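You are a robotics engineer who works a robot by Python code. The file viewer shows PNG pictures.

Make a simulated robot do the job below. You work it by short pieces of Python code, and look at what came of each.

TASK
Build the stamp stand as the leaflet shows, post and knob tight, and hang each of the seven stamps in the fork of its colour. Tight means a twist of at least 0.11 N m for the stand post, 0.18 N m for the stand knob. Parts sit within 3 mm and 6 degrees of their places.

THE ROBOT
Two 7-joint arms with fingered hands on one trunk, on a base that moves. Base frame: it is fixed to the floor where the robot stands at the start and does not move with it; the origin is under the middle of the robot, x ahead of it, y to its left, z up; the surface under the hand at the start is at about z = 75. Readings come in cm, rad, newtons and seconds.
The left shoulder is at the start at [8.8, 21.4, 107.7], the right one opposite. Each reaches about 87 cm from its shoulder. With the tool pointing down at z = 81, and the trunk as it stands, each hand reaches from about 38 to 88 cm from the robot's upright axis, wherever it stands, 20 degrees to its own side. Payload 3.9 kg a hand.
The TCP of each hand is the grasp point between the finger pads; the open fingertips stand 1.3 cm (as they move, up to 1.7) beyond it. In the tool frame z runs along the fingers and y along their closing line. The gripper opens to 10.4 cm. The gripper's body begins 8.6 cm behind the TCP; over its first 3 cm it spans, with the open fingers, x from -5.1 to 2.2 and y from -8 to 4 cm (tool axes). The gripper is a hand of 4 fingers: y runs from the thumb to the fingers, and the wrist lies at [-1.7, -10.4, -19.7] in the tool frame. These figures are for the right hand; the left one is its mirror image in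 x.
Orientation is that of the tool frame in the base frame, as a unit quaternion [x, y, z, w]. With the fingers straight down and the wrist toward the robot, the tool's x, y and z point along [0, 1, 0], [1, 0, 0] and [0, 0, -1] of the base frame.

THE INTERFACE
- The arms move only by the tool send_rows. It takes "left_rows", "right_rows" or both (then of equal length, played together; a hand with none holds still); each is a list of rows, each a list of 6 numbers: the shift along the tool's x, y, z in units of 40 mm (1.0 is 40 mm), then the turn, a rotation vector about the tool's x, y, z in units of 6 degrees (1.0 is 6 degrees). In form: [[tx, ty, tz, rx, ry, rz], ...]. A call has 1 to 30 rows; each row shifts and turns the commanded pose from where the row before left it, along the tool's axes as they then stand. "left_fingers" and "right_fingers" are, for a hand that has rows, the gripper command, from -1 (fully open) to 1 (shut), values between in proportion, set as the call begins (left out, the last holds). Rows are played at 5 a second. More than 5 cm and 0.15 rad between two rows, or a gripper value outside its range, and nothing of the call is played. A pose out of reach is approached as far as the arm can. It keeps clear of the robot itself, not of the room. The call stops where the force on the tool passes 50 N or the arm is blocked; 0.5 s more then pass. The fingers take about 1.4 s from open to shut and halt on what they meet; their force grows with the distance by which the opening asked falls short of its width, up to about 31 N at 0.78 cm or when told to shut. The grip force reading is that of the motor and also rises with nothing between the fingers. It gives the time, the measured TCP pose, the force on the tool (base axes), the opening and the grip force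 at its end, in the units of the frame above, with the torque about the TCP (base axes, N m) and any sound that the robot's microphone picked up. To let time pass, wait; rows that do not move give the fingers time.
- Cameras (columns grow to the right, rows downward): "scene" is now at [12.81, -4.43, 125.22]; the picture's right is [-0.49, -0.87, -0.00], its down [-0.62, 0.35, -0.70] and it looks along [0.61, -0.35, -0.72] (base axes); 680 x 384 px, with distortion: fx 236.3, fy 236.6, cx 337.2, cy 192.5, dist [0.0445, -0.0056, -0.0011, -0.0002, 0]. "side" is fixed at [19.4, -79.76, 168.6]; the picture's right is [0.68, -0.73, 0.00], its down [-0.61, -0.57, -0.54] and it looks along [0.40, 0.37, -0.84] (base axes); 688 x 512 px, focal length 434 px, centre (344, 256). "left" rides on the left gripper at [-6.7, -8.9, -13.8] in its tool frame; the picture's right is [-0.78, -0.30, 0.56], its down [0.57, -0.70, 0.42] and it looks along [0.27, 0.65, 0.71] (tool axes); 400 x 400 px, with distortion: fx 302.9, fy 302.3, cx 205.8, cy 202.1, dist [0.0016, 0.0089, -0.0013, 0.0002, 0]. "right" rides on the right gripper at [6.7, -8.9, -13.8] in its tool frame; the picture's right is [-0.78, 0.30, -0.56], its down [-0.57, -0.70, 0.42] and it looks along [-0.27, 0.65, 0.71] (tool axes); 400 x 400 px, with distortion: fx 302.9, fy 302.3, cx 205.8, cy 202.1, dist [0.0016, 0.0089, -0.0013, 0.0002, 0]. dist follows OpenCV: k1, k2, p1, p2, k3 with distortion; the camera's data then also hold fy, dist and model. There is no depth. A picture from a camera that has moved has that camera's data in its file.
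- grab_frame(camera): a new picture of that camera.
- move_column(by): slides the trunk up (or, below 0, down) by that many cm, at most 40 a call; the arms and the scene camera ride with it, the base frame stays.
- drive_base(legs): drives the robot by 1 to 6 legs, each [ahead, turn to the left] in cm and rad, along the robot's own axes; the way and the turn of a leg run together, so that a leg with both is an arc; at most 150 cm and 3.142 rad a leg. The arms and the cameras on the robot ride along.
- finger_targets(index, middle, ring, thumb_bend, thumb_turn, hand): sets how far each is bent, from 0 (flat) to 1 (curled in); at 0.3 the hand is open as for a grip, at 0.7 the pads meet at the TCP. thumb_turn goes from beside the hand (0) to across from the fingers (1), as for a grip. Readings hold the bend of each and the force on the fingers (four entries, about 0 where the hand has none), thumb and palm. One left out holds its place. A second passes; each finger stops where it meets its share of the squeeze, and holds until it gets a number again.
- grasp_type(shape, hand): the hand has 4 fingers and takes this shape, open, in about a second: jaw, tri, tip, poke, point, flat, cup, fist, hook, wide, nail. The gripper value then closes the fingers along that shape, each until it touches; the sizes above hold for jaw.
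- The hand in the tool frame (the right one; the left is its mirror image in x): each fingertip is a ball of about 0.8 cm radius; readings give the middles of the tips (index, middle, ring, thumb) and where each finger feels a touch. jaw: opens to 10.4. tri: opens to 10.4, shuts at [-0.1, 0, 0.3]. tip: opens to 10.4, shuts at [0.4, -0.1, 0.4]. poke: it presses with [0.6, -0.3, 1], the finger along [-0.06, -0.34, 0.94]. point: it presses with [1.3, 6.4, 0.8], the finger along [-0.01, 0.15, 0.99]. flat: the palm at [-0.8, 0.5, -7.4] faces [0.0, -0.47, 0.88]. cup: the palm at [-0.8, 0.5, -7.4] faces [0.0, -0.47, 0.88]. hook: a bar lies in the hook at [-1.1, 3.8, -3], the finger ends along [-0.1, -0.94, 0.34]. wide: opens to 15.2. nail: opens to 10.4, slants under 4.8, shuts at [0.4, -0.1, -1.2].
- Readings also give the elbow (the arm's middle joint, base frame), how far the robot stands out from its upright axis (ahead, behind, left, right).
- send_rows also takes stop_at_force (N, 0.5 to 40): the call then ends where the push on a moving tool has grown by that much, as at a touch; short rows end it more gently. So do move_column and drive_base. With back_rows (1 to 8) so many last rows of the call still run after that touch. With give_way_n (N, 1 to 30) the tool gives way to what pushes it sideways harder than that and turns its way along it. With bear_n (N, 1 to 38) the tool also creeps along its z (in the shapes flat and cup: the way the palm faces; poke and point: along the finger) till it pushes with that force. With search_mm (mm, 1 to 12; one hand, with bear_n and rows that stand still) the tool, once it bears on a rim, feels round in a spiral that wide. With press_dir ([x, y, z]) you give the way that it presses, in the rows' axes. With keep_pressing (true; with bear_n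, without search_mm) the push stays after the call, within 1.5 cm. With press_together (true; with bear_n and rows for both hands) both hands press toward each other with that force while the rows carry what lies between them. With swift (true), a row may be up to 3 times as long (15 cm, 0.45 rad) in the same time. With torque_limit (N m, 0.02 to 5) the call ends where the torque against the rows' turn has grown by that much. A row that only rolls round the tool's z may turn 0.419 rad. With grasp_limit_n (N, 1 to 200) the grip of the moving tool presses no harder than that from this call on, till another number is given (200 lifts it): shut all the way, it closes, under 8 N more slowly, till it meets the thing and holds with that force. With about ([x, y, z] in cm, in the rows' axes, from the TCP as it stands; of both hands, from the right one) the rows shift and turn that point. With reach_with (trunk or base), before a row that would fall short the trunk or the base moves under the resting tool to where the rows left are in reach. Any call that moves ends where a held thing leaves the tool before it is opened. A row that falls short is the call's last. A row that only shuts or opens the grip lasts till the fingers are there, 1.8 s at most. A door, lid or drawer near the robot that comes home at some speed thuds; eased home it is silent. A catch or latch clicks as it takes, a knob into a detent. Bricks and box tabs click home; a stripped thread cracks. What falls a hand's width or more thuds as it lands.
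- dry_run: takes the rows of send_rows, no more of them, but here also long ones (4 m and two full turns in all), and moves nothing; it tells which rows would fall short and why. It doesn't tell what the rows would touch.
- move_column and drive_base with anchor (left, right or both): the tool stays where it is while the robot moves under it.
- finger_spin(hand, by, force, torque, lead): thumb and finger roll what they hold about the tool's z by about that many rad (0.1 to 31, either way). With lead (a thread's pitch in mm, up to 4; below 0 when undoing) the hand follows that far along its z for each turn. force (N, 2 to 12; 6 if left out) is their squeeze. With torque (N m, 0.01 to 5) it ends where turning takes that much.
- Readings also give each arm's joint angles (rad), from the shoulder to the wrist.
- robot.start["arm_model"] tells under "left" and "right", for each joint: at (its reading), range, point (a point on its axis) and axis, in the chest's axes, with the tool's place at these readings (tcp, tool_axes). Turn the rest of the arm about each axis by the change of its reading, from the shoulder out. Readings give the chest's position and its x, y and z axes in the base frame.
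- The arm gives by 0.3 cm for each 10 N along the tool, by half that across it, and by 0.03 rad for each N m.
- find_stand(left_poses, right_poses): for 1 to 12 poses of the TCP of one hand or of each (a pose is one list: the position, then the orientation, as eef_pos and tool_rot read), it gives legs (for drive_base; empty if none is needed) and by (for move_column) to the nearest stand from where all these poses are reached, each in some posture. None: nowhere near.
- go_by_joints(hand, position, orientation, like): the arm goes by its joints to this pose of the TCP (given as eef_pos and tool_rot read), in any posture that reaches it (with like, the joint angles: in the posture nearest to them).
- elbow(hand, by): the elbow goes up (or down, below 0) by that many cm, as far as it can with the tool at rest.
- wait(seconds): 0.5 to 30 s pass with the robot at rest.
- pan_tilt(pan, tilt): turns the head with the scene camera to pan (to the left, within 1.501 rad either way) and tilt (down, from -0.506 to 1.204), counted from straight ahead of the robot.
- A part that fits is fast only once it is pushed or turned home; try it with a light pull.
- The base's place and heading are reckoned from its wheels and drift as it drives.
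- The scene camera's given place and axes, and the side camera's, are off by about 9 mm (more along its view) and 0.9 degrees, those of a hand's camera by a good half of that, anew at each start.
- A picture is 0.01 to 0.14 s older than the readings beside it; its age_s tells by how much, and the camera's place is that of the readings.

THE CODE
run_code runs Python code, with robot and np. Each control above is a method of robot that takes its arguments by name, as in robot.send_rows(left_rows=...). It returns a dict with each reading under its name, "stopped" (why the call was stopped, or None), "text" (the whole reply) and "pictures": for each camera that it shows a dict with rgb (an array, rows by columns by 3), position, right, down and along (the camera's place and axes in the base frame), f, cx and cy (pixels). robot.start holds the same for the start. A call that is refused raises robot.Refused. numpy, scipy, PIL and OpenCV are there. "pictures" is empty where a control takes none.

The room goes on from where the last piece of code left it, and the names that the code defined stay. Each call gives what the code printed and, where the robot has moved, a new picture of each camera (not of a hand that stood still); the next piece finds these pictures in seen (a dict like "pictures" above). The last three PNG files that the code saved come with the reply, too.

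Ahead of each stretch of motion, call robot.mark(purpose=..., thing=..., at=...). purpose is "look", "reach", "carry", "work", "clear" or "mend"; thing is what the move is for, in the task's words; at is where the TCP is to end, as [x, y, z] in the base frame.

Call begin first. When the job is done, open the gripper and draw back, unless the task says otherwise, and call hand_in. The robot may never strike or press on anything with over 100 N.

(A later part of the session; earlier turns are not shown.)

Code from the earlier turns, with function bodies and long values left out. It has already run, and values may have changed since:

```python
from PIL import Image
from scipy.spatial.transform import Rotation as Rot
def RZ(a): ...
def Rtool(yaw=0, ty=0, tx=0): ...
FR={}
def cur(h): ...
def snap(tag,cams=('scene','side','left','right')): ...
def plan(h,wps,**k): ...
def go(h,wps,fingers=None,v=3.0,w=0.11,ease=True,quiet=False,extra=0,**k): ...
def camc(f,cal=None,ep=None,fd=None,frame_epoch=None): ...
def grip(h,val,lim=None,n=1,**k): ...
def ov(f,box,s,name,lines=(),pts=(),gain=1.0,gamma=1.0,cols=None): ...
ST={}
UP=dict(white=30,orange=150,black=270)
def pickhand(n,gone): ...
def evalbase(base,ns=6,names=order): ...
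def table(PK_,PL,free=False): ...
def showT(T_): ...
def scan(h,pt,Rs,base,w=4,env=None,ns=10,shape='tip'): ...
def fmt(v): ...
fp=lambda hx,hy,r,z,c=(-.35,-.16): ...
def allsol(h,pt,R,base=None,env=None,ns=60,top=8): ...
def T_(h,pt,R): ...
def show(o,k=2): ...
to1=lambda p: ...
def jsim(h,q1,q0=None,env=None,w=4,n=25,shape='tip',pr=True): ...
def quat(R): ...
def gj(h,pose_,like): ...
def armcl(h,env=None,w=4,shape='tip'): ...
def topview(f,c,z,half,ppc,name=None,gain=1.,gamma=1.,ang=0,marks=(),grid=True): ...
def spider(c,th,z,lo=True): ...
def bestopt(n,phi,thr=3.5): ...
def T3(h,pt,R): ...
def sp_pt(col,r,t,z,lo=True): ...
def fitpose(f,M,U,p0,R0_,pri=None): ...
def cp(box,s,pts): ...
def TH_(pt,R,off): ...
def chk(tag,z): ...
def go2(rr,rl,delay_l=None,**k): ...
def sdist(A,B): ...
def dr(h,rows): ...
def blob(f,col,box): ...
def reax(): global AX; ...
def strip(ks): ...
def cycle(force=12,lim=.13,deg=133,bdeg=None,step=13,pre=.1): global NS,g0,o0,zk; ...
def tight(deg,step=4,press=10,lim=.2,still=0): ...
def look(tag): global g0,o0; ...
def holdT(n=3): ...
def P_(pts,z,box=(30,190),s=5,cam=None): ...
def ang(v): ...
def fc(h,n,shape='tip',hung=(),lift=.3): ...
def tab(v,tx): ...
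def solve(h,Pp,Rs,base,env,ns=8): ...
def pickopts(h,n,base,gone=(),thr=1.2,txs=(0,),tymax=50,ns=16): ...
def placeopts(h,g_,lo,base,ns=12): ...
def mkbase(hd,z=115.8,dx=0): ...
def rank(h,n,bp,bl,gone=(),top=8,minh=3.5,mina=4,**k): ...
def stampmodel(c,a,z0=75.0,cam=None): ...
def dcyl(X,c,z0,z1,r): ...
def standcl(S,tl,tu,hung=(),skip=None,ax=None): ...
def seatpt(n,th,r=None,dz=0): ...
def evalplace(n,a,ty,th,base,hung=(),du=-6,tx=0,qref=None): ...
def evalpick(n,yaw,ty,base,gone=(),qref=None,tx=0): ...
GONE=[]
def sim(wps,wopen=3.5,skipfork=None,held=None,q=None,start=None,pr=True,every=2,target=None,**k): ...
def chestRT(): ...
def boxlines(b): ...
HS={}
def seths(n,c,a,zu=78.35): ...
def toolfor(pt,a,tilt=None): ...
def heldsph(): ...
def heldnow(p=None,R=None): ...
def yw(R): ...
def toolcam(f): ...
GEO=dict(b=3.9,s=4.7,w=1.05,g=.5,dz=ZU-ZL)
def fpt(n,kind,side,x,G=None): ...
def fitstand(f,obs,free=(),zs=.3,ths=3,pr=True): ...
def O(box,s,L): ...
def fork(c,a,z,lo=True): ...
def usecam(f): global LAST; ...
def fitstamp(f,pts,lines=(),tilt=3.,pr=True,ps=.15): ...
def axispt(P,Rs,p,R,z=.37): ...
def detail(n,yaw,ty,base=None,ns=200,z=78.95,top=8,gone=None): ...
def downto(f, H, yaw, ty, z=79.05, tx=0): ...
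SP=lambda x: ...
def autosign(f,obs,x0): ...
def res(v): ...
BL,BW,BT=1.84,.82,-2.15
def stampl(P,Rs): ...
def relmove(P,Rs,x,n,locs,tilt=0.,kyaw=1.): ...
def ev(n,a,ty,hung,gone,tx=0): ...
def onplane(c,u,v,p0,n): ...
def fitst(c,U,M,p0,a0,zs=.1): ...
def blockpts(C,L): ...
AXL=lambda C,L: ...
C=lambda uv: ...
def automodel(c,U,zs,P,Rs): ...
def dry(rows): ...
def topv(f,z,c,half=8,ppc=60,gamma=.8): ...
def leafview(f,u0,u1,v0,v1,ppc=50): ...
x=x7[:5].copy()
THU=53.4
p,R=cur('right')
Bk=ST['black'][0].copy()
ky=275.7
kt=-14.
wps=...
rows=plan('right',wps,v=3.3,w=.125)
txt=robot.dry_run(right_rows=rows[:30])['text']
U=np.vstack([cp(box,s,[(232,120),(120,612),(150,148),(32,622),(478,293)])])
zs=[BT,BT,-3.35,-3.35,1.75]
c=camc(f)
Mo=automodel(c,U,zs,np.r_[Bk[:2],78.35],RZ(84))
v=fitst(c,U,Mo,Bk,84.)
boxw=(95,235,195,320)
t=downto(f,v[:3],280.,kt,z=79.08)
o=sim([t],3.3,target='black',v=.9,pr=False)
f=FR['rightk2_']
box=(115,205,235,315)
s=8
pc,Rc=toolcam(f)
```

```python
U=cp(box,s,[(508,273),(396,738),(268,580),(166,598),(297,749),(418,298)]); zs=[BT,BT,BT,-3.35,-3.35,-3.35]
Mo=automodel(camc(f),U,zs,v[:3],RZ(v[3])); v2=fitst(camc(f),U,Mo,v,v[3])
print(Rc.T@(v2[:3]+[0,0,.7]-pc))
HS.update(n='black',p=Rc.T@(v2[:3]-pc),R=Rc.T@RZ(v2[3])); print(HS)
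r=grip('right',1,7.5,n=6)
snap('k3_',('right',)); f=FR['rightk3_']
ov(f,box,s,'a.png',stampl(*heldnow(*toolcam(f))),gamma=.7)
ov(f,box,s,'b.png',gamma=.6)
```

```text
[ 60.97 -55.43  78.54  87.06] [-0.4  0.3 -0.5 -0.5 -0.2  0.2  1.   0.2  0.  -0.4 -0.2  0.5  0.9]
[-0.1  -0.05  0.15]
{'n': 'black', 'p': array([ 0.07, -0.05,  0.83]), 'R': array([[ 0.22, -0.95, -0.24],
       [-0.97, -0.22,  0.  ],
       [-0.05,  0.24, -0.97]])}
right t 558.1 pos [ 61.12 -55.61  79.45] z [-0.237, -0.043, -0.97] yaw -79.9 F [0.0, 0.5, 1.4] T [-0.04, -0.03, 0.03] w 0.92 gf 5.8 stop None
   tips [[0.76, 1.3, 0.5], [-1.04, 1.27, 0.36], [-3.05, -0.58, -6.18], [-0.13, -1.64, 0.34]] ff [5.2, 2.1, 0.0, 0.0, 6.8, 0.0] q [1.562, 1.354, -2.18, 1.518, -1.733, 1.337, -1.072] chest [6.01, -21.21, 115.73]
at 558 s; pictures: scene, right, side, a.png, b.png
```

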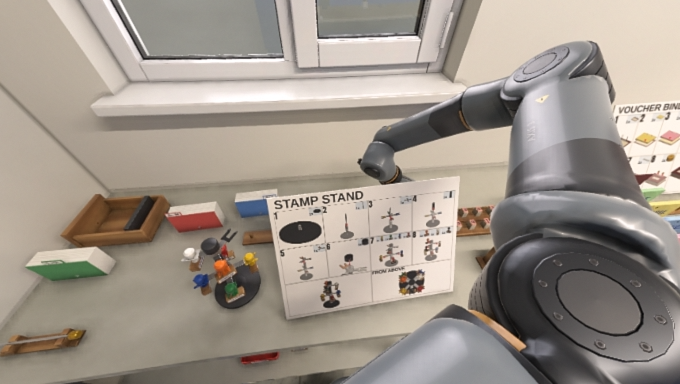

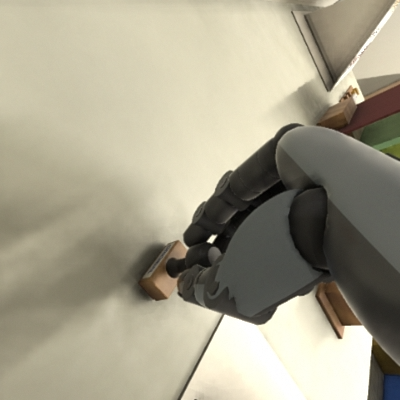

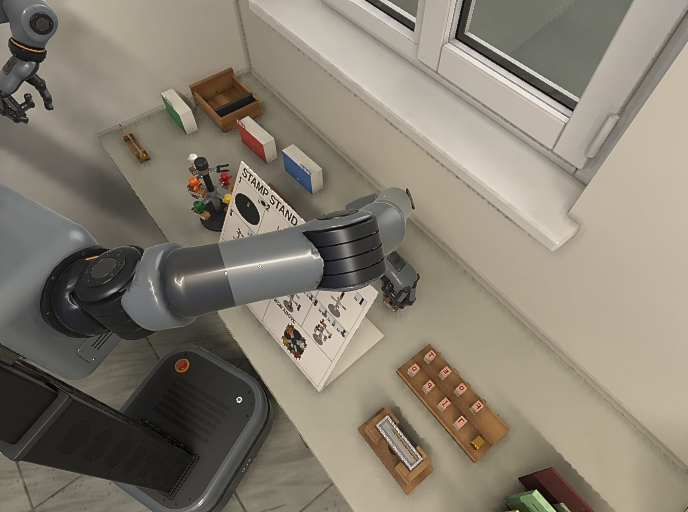

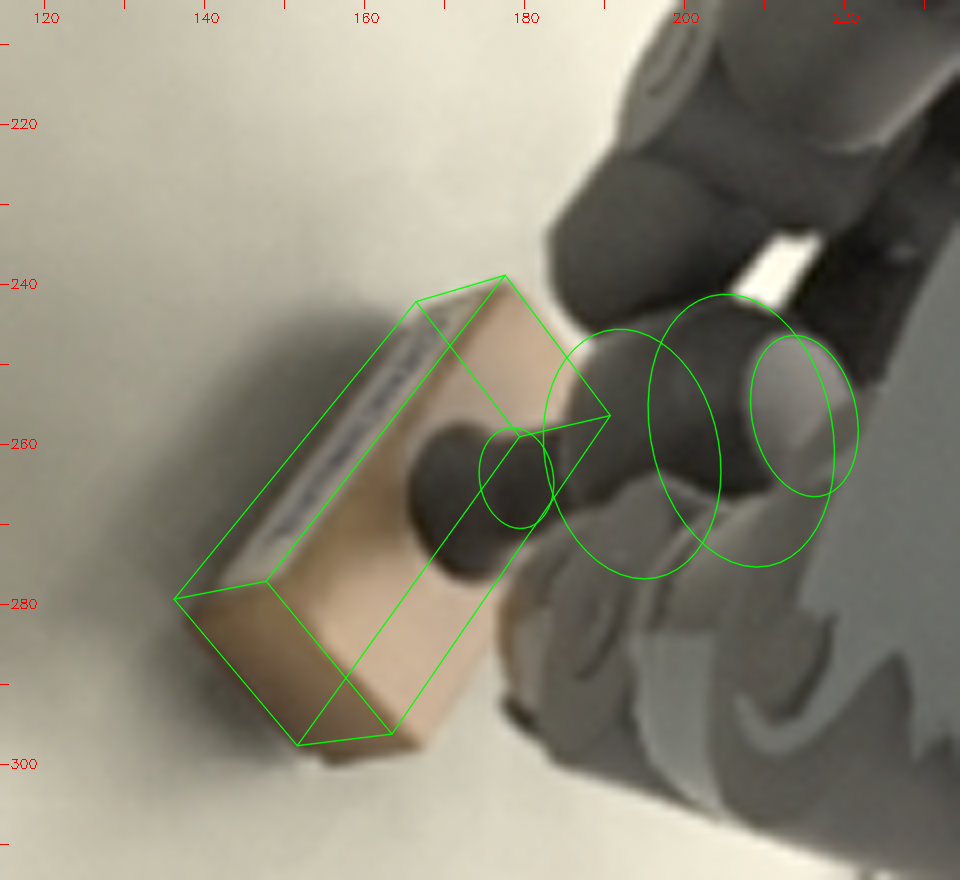

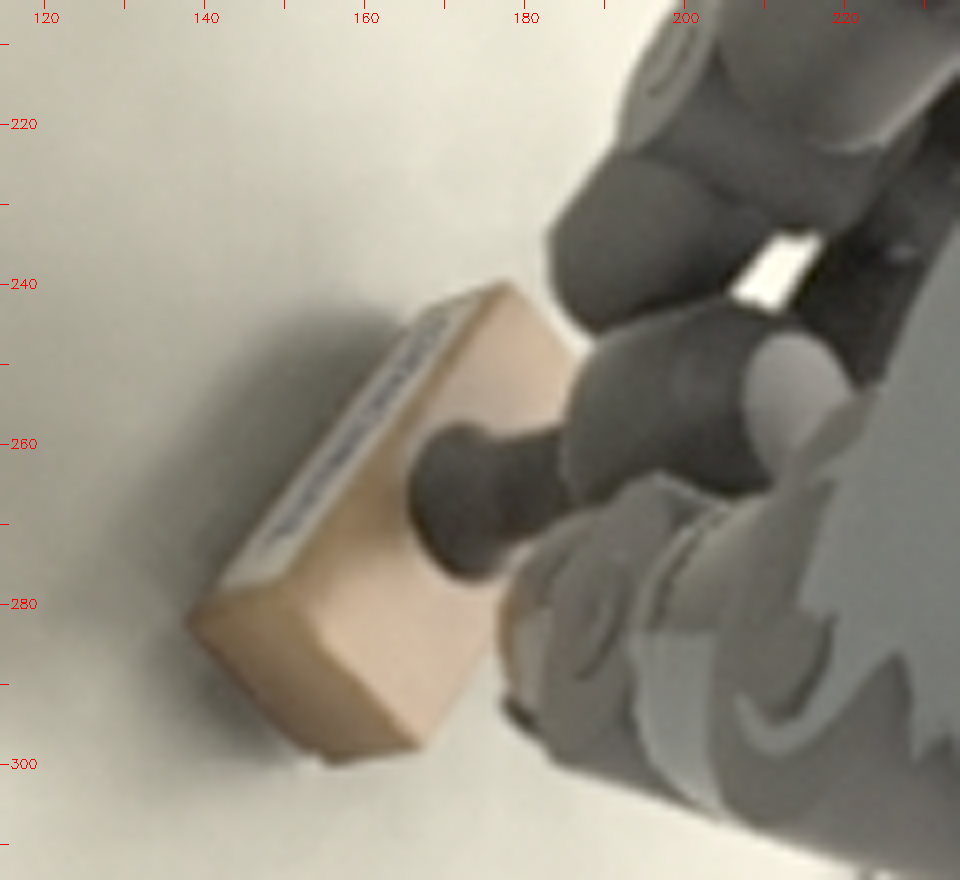

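```python
U=cp(box,s,[(510,282),(424,748),(288,598),(188,620),(326,767),(420,307),(800,412)]); zs=[BT,BT,BT,-3.35,-3.35,-3.35,1.75]
P,Rs=heldnow(*toolcam(f)); Mo=automodel(camc(f),U,zs,P,Rs)
P,Rs=fitstamp(f,list(zip(Mo,U))); pc,Rc=toolcam(f); HS.update(p=Rc.T@(P-pc),R=Rc.T@Rs); print(HS)
if 'black' not in GONE: GONE.append('black')
n='black'
p,R=cur('right'); a0=np.degrees(np.arctan2(Rs[1,0],Rs[0,0])); da=((UP[n]+THU-90)-a0+90)%180-90; print(a0,da,Rs[:,2])
vv=np.cross(Rs[:,2],[0,0,1]); Rpre=RZ(da)@Rot.from_rotvec(vv*.5).as_matrix()@R; pre=(seatpt(n,THU,7.9,.9)-Rpre@HS['p'],Rpre); print(pre[0],yw(Rpre)%360)
tp=np.array([[0.76,1.3,.5],[-1.04,1.27,.36],[-3.05,-.58,-6.18],[-.13,-1.64,.34]]); F_=RZ(THU+UP[n]).T
print(((tp-HS['p'])@Rpre.T@F_.T).round(2))
wps=[(p+[0,0,2.5],R),(p+[.3,2,7.5],R),T3('right',[62.5,-42,93],Rtool(272,-13)),T3('right',[62.8,-25,97],Rtool(260,-13)),T3('right',[60,-13.5,96.5],Rtool(251,-14)),(pre[0]+[1.3,-1,.6],Rpre),pre]
o=sim(wps,1.2,held=heldsph(),target='black',v=3.2,w=.125,every=1)
rows=plan('right',wps,v=3.2,w=.125); print(len(rows)); dry(rows)
```

```text
dP [-0.05 -0.03  0.01] dR [-0.2  2.5  2.6] sd [0.05 0.05 0.07] [0.5 0.5 0.5] res [-0.5 -0.4 -1.6 -0.6 -1.5  1.1  1.6  0.9  0.1 -1.6  0.7  0.9  1.3 -0.4]
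{'n': 'black', 'p': array([ 0.02, -0.03,  0.83]), 'R': array([[ 0.17, -0.96, -0.2 ],
       [-0.98, -0.18,  0.  ],
       [-0.04,  0.2 , -0.98]])}
89.75265884349774 -36.35265884349775 [0.04 0.   1.  ]
[56.51 -9.14 94.02] 243.70483483038146
[[ 1.02 -1.17  0.16]
 [-0.68 -1.44  0.7 ]
 [-1.52  0.3   7.52]
 [-0.33  1.58  0.51]]
[ 61.1 -55.6  80.5] [ 1.58  1.37 -2.18  1.54 -1.74  1.35 -1.08] e0.0 arm 6.5 leaf hand 4.1 table st 33.1 fblack obj 7.2 gus1_0
[ 61.1 -55.5  82.7] [ 1.63  1.42 -2.18  1.57 -1.74  1.4  -1.1 ] e0.0 arm 6.4 leaf hand 6.3 leaf st 33.5 fblack obj 7.3 gus1_0
[ 61.3 -54.4  85.8] [ 1.7   1.45 -2.17  1.61 -1.73  1.47 -1.12] e0.0 arm 6.9 leaf hand 6.9 leaf st 33.4 fblack obj 7.9 gus1_1
[ 61.6 -52.7  88. ] [ 1.74  1.44 -2.15  1.62 -1.7   1.53 -1.1 ] e0.0 arm 7.2 leaf hand 6.9 sill st 32.8 fblack obj 8.4 gus1_1
[ 61.9 -50.2  89.8] [ 1.77  1.4  -2.12  1.61 -1.65  1.59 -1.06] e0.0 arm 7.8 sill hand 6.1 sill st 31.7 fblack obj 9.1 gus1_2
[ 62.3 -47.2  91.3] [ 1.79  1.34 -2.09  1.59 -1.6   1.65 -1.01] e0.0 arm 8.0 sill hand 5.7 sill st 30.2 fblack obj 10.0 gus1_2
[ 62.6 -44.1  92.6] [ 1.8   1.27 -2.06  1.56 -1.54  1.7  -0.96] e0.0 arm 8.3 sill hand 5.5 sill st 28.7 fblack obj 11.5 gus1_3
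[ 62.7 -41.1  93.6] [ 1.81  1.21 -2.03  1.52 -1.49  1.74 -0.9 ] e0.0 arm 8.6 sill hand 5.4 sill st 27.5 fblack obj 12.2 leaf
[ 62.8 -38.1  94.6] [ 1.81  1.14 -2.01  1.47 -1.43  1.78 -0.85] e0.0 arm 8.9 sill hand 5.3 sill st 26.2 fblack obj 11.5 leaf
[ 62.9 -35.1  95.6] [ 1.81  1.06 -1.98  1.42 -1.38  1.82 -0.8 ] e0.0 arm 9.3 sill hand 5.3 sill st 24.6 fblack obj 10.8 leaf
[ 62.9 -32.   96.4] [ 1.82  0.98 -1.96  1.35 -1.32  1.86 -0.75] e0.0 arm 9.7 sill hand 5.3 sill st 22.4 fblack obj 10.2 leaf
[ 63.  -28.8  97. ] [ 1.81  0.9  -1.93  1.27 -1.27  1.89 -0.7 ] e0.0 arm 10.0 sill hand 5.5 sill st 20.0 fblack obj 9.7 leaf
[ 63.  -25.7  97.3] [ 1.81  0.81 -1.92  1.18 -1.23  1.92 -0.66] e0.0 arm 10.1 sill hand 5.6 sill st 17.7 fblack obj 9.4 leaf
[ 62.8 -22.6  97.3] [ 1.79  0.71 -1.9   1.09 -1.19  1.95 -0.62] e0.0 arm 10.0 sill hand 5.4 leaf st 15.2 fblack obj 8.9 leaf
[ 62.2 -19.4  97.2] [ 1.78  0.62 -1.88  1.   -1.14  1.98 -0.56] e0.0 arm 10.2 sill hand 4.3 leaf st 12.4 fblack obj 8.1 leaf
[ 61.2 -16.3  97.1] [ 1.8   0.53 -1.92  0.93 -1.05  1.98 -0.52] e0.0 arm 10.7 sill hand 3.0 leaf st 9.8 fblack obj 7.2 leaf
[ 60.2 -13.5  96.8] [ 1.81  0.45 -1.95  0.86 -0.97  1.98 -0.47] e0.0 arm 11.2 sill hand 2.4 leaf st 7.5 fblack obj 6.2 fblack
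[ 58.7 -11.1  95.4] [ 1.78  0.39 -1.94  0.82 -0.92  1.96 -0.34] e0.0 arm 11.4 sill hand 3.3 leaf st 4.4 fblack obj 3.7 fblack
[57.3 -9.7 94.4] [ 1.77  0.36 -1.93  0.83 -0.89  1.94 -0.26] e0.0 arm 12.1 sill hand 3.7 leaf st 2.1 fblack obj 2.0 fblack
[56.5 -9.1 94. ] [ 1.77  0.35 -1.93  0.85 -0.88  1.93 -0.24] e0.0 arm 12.8 sill hand 4.0 leaf st 1.2 fblack obj 1.3 fblack
20 rows; max err 0.01 minq2 0.35 arm 6.4 leaf hand 2.4 leaf stand 1.2 fblack obj 1.3 fblack
20
every row is in reach
right fingertips at the last pose, as now bent (base frame): [[56.5, -10.5, 93.3], [54.8, -9.7, 93.8], [55.3, -7.8, 100.6], [57.0, -7.5, 93.6]]
at 558 s; pictures: scene, side
```

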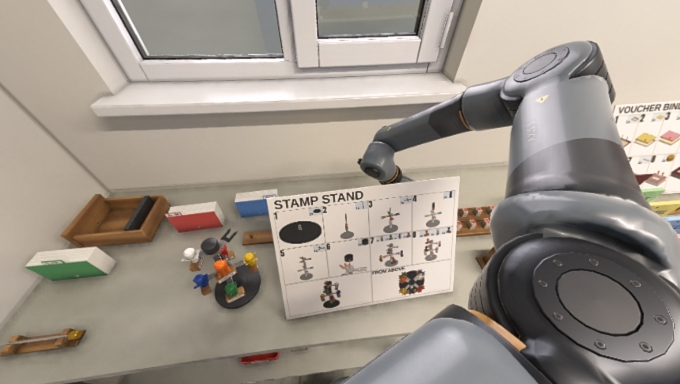

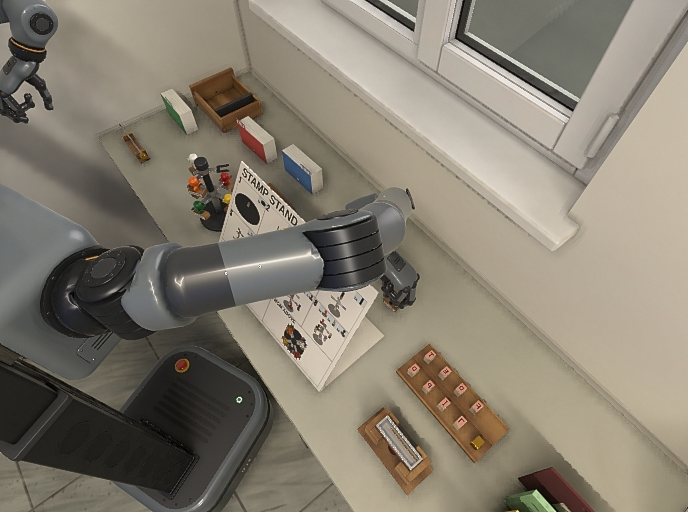

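```python
wps=[(p+[0,0,2.5],R),(p+[.3,2,7.5],R),T3('right',[62.5,-42,92.5],Rtool(272,-13)),T3('right',[63,-25,95],Rtool(261,-13)),T3('right',[61.2,-13.5,95],Rtool(250,-14)),(pre[0]+[1.4,-.9,.3],Rpre),pre]
o=sim(wps,1.2,held=heldsph(),target='black',v=3.1,w=.125,pr=False)
rows=plan('right',wps,v=3.1,w=.125); txt=robot.dry_run(right_rows=rows[:30])['text']; print(len(rows),txt[:60])
if txt.startswith('every') and min(k[5][0] for k in o)>3.0:
    robot.mark(purpose='carry',thing='black stamp',at=[float(a) for a in seatpt(n,THU+5.8,4.3,1.6)])
    r=go('right',wps,v=3.1,w=.125)
    snap('k4_'); f=FR['rightk4_']
    ov(f,(0,0,400,400),2.5,'a.png',stampl(*heldnow(*toolcam(f)))+SP(x),gamma=.8)
    box=(125,205,275,345); s=7
    ov(f,box,s,'b.png',gamma=.7)
```

```text
21 rows; max err 0.02 minq2 0.35 arm 6.4 leaf hand 3.6 leaf stand 1.2 fblack obj 1.3 fblack
21 every row is in reach
right fingertips at the last pose, as 
right t 562.7 pos [56.54 -8.94 93.94] z [-0.201, 0.092, -0.975] yaw -116.4 F [-0.6, 0.2, -0.4] T [-0.02, -0.02, 0.01] w 1.03 gf 7.3 stop None
   tips [[0.76, 1.3, 0.5], [-1.14, 1.16, 0.26], [-2.98, -0.35, -6.46], [-0.13, -1.64, 0.34]] ff [5.7, 2.5, 0.1, 0.0, 7.7, 0.0] q [1.772, 0.342, -1.939, 0.841, -0.869, 1.929, -0.241] chest [5.97, -21.22, 115.75]
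at 563 s; pictures: scene, right, side, a.png, b.png
```

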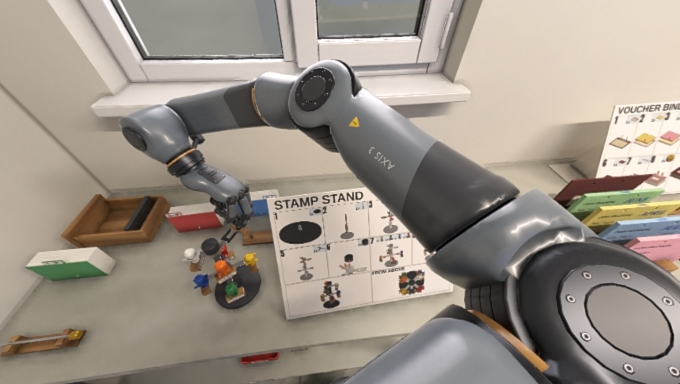

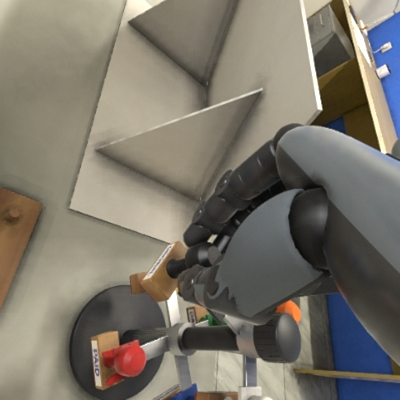

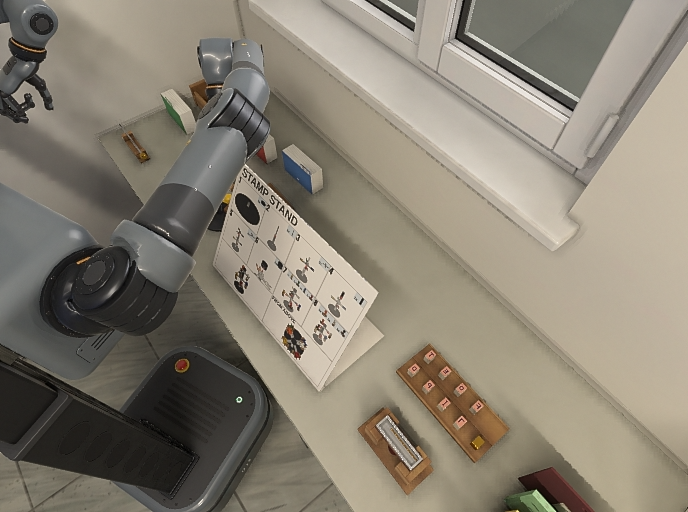

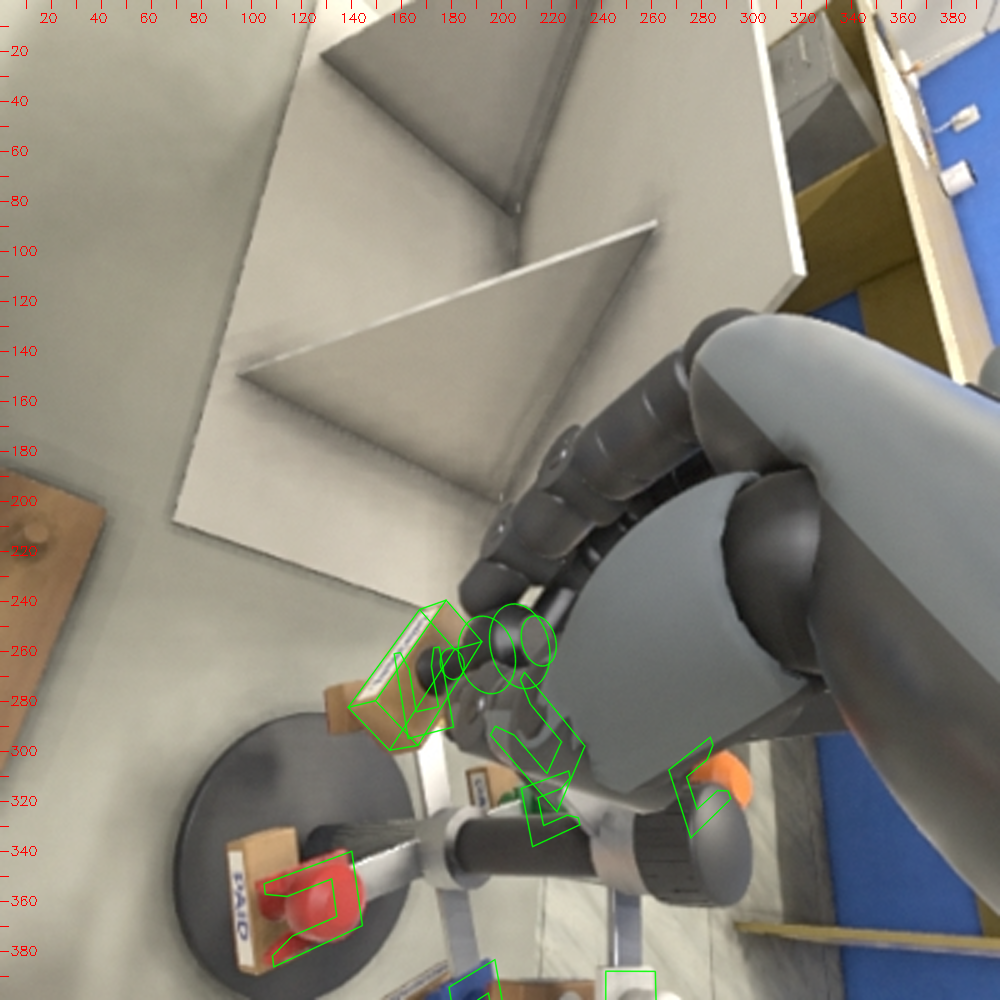

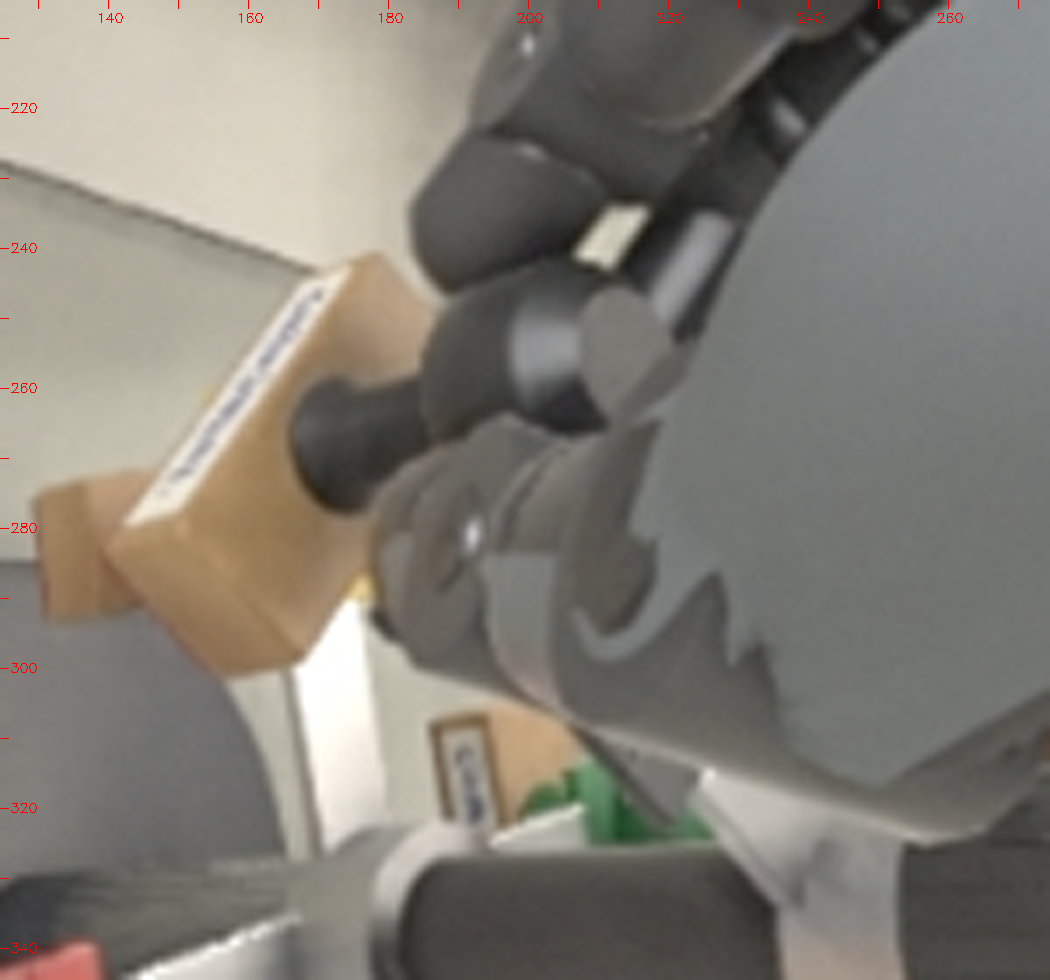

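```python
boxA=(90,300,210,400); boxB=(190,290,310,400)
ov(f,boxA,8,'a.png',SP(x),gamma=.8); ov(f,boxB,8,'b.png',SP(x),gamma=.8)
A=np.array(Image.open('a.png')); ov(f,boxA,8,'a.png',gamma=.8); A2=np.array(Image.open('a.png')); Image.fromarray(np.hstack([A2,A])).save('a.png')
A=np.array(Image.open('b.png')); ov(f,boxB,8,'b.png',gamma=.8); A2=np.array(Image.open('b.png')); Image.fromarray(np.hstack([A2,A])).save('b.png')
ov(FR['scenek4_'],(180,200,270,300),10,'c.png',gamma=.7)
```

```text
at 563 s; pictures: a.png, b.png, c.png
```

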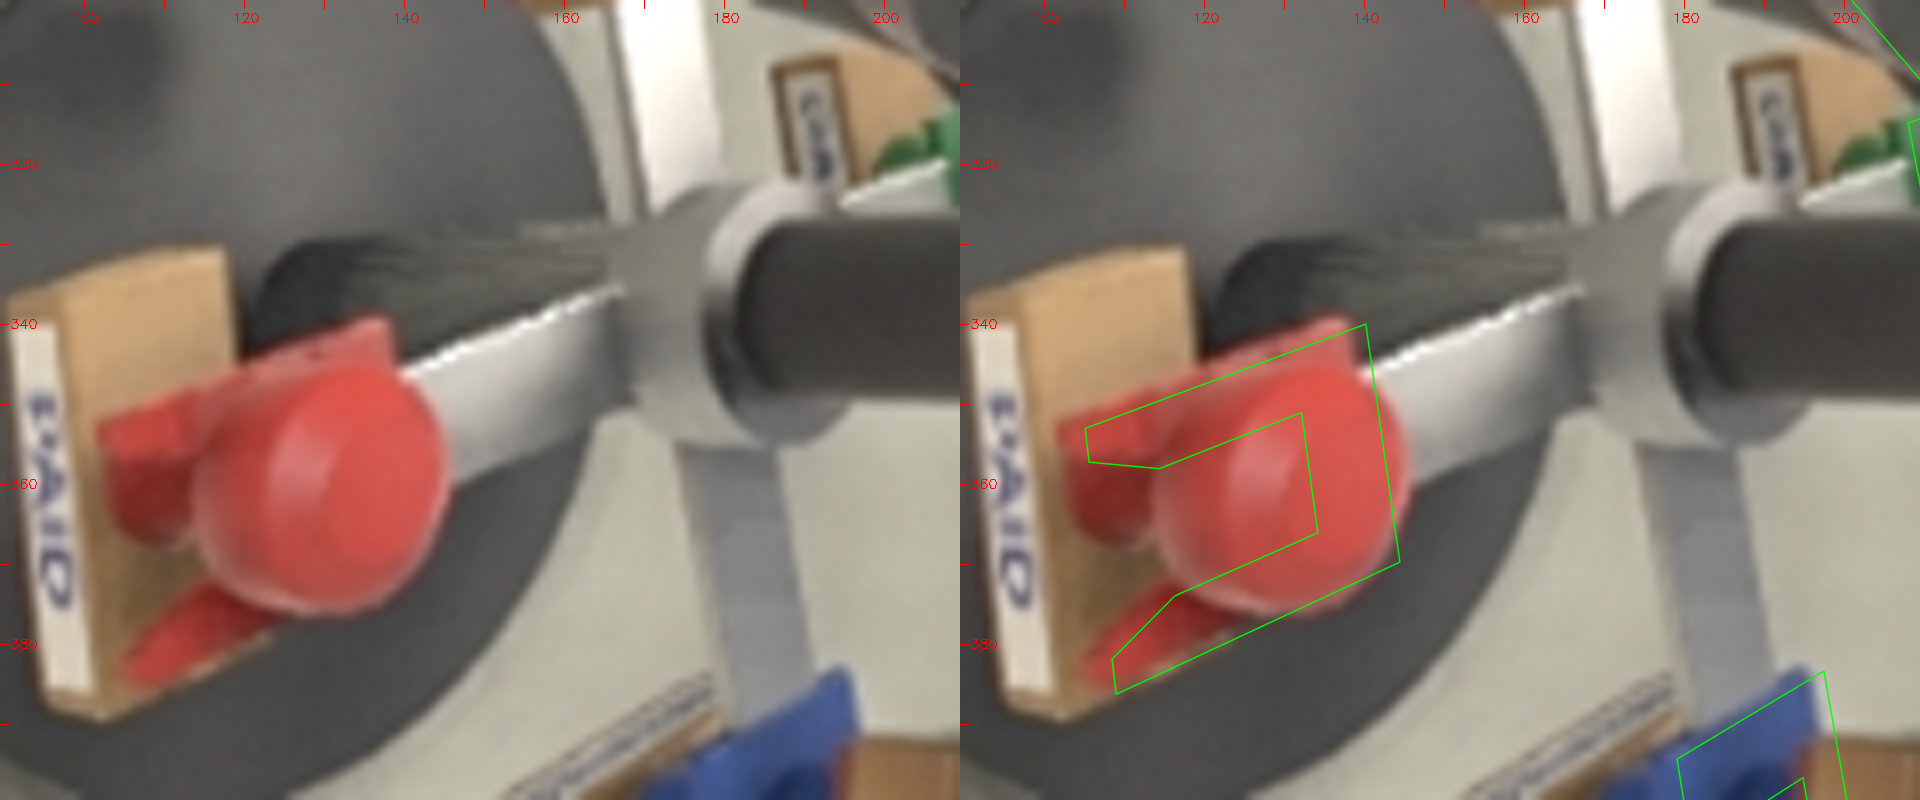

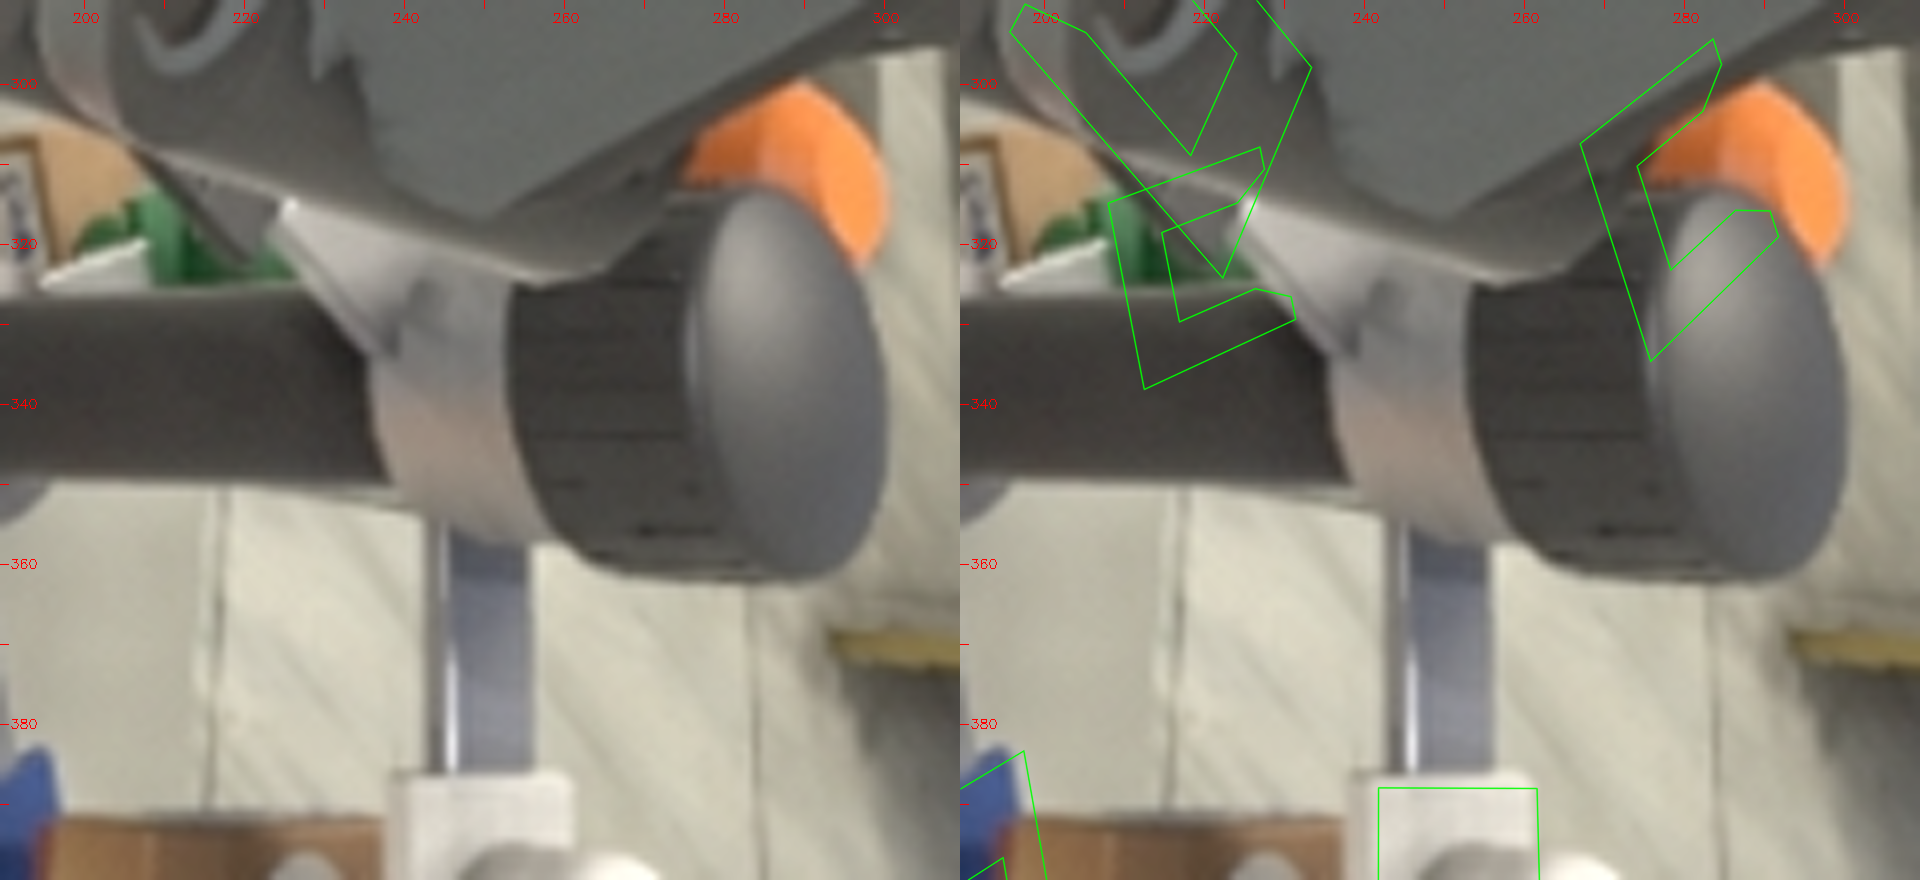

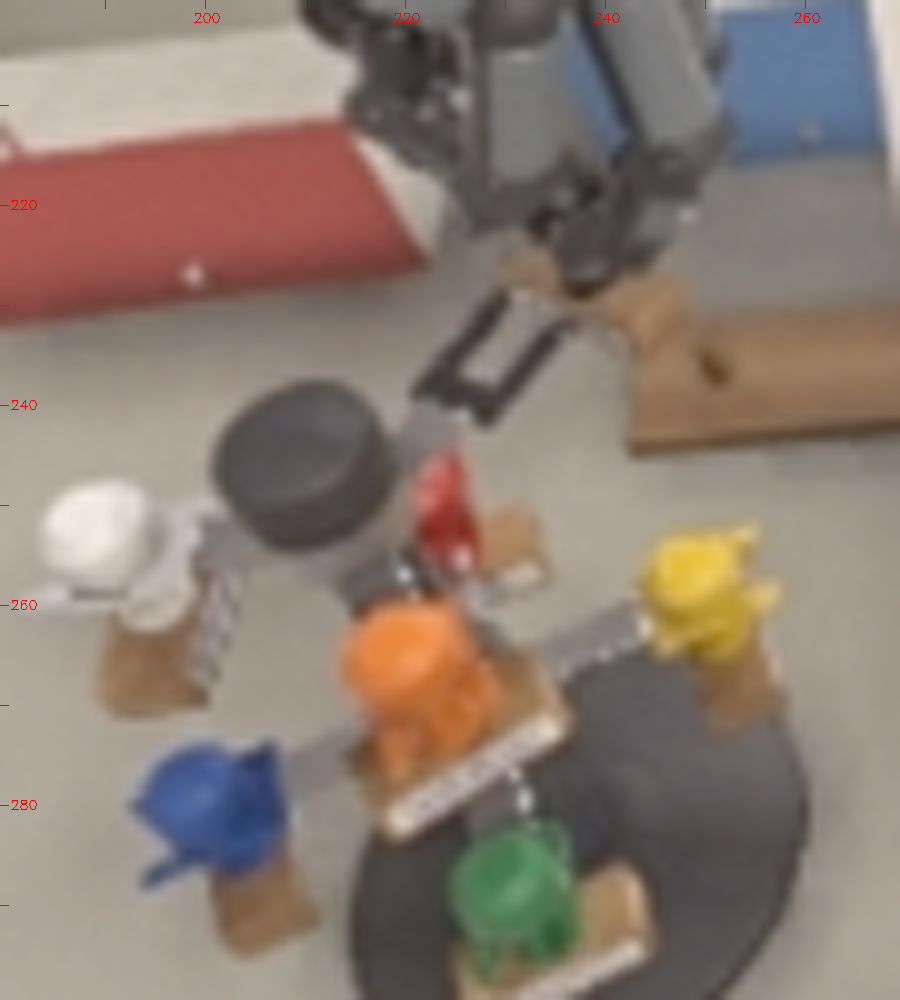

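```python
obs=O(boxA,8,[('red','b',1,(388,318)),('blue','b',1,(848,664))])+O(boxB,8,[('white','b',1,(409,775)),('white','b',1,(571,771)),('black','b',1,(262,263))])
obs=autosign(f,obs,x); xa=fitstand(f,obs,ths=3); xb=fitstand(f,obs,ths=.4)
U=cp(box,s,[(376,250),(303,664),(184,528),(105,546),(222,678),(300,272),(628,358)]); zs=[BT,BT,BT,-3.35,-3.35,-3.35,1.75]
TC=toolcam(f); P,Rs=heldnow(*TC); Mo=automodel(camc(f),U,zs,P,Rs)
P,Rs=fitstamp(f,list(zip(Mo,U)),ps=.12); HS.update(p=TC[1].T@(P-TC[0]),R=TC[1].T@Rs); print(HS)
for xx in (xa,xb):
    F_=RZ(xx[4]+UP[n]).T; c0=np.r_[xx[:2],xx[2]+GEO['dz']]
    print('head',(F_@(P-c0)).round(2),'axis',(F_@Rs[:,2]).round(3),'long',(F_@Rs[:,0]).round(3))
print(((tp@TC[1].T+TC[0]-P)@F_.T).round(2)); print(TC[0],cur('right')[0])
ov(f,(120,220,320,400),5.5,'a.png',stampl(P,Rs)+SP(xb),gamma=.8)
```

```text
x [50.26 -4.44 84.71 59.73 53.26] sd [0.08 0.02 0.07 0.41 0.47] res [ 0.4 -0.7  0.9 -0.4  0.2  0.2  0.   0.8 -1.2 -0.1]
x [50.25 -4.44 84.7  59.57 53.33] sd [0.08 0.02 0.07 0.29 0.31] res [ 0.4 -0.8  0.8 -0.3  0.2  0.2  0.   0.7 -1.2 -0. ]
dP [0.   0.01 0.01] dR [0.6 1.  0.3] sd [0.06 0.02 0.07] [0.4 0.5 0.5] res [-0.  -0.3 -0.7 -2.1 -1.3  1.4 -0.1  1.9  0.1 -2.   0.8  1.3  1.2 -0.1]
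{'n': 'black', 'p': array([ 0.02, -0.04,  0.83]), 'R': array([[ 0.17, -0.97, -0.18],
       [-0.98, -0.17,  0.01],
       [-0.04,  0.18, -0.98]])}
head [7.43 0.1  0.69] axis [0.04 0.01 1.  ] long [-0.01  1.   -0.01]
head [7.44 0.09 0.7 ] axis [0.04 0.01 1.  ] long [-0.01  1.   -0.01]
[[ 1.03 -1.17  0.16]
 [-0.68 -1.45  0.7 ]
 [-1.53  0.31  7.51]
 [-0.32  1.57  0.5 ]]
[56.41 -8.92 93.89] [56.54 -8.94 93.94]
at 563 s; pictures: a.png
```

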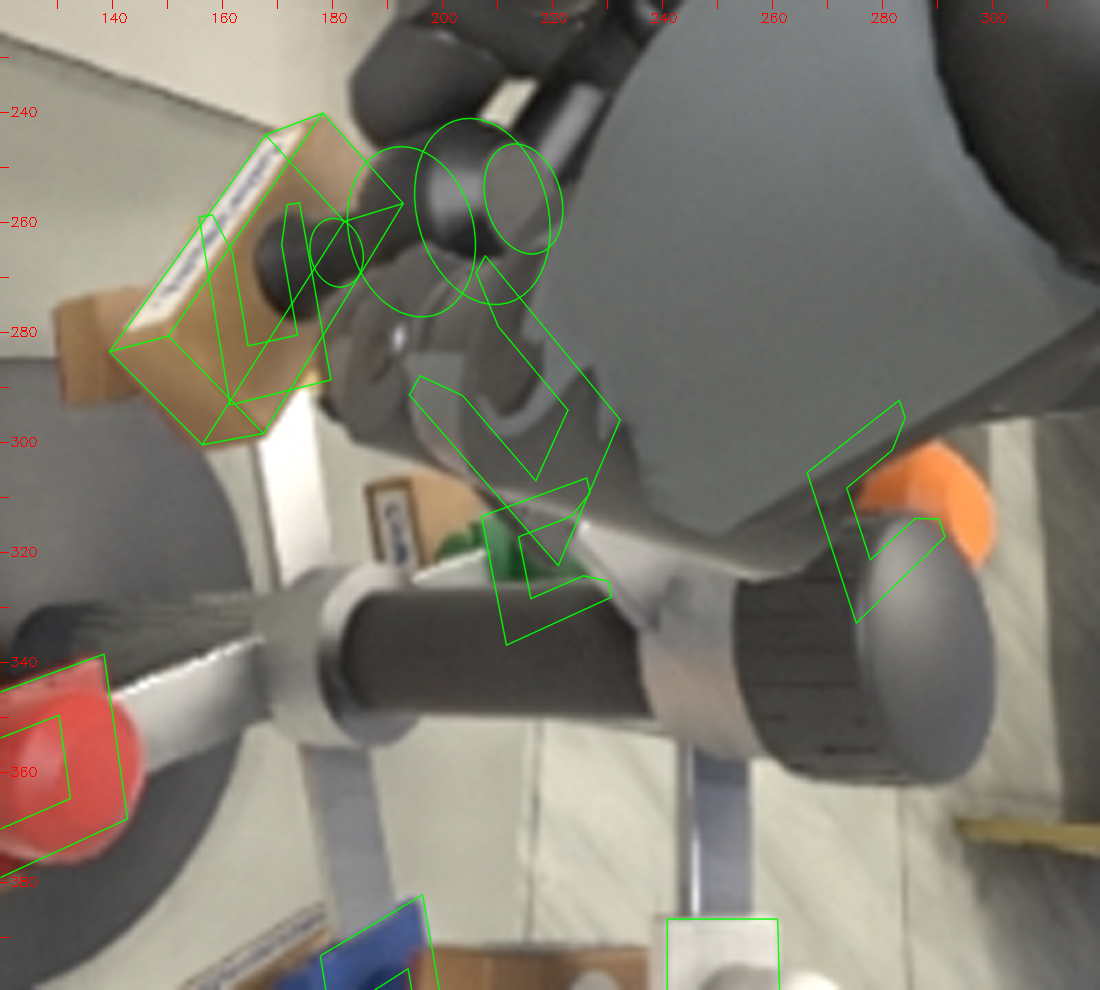

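```python
x=xb.copy()
w=relmove(P,Rs,x,n,[(6.5,0.02,.86),(5.4,0.02,.88)],tilt=1.,kyaw=1.)
o=sim(w,1.1,held=heldsph(),target='black',skipfork='black',v=.6,pr=False)
r=go('right',w,v=.6,stop_at_force=3.5)
snap('k5_',('right','scene')); f=FR['rightk5_']
boxA=(75,280,195,400); boxB=(175,270,295,400)
def two(f,box,s,name,lines,**k):
    ov(f,box,s,name,lines,**k); A=np.array(Image.open(name)); ov(f,box,s,name,**k); Image.fromarray(np.hstack([np.array(Image.open(name)),A])).save(name)
L_=stampl(*heldnow(*toolcam(f)))+SP(x)
two(f,boxA,7.5,'a.png',L_,gamma=.8); two(f,boxB,7.5,'b.png',L_,gamma=.8)
two(f,(125,215,235,325),8,'c.png',L_,gamma=.7)
```

```text
turn -0.4 tilt 2.4
6 rows; max err 0.01 minq2 0.32 arm 13.0 sill hand 4.2 leaf stand 2.3 knob obj 3.3 knob
right t 564.4 pos [54.61 -7.83 93.95] z [-0.166, 0.074, -0.983] yaw -116.8 F [0.4, 0.2, 0.4] T [0.03, 0.02, 0.01] w 1.03 gf 7.5 stop None
   tips [[0.76, 1.3, 0.5], [-1.14, 1.16, 0.26], [-2.98, -0.35, -6.46], [-0.13, -1.64, 0.34]] ff [5.6, 2.5, 0.0, 0.1, 7.7, 0.0] q [1.794, 0.332, -1.925, 0.902, -0.864, 1.904, -0.152] chest [5.97, -21.21, 115.75]
at 564 s; pictures: scene, right, side, a.png, b.png, c.png
```

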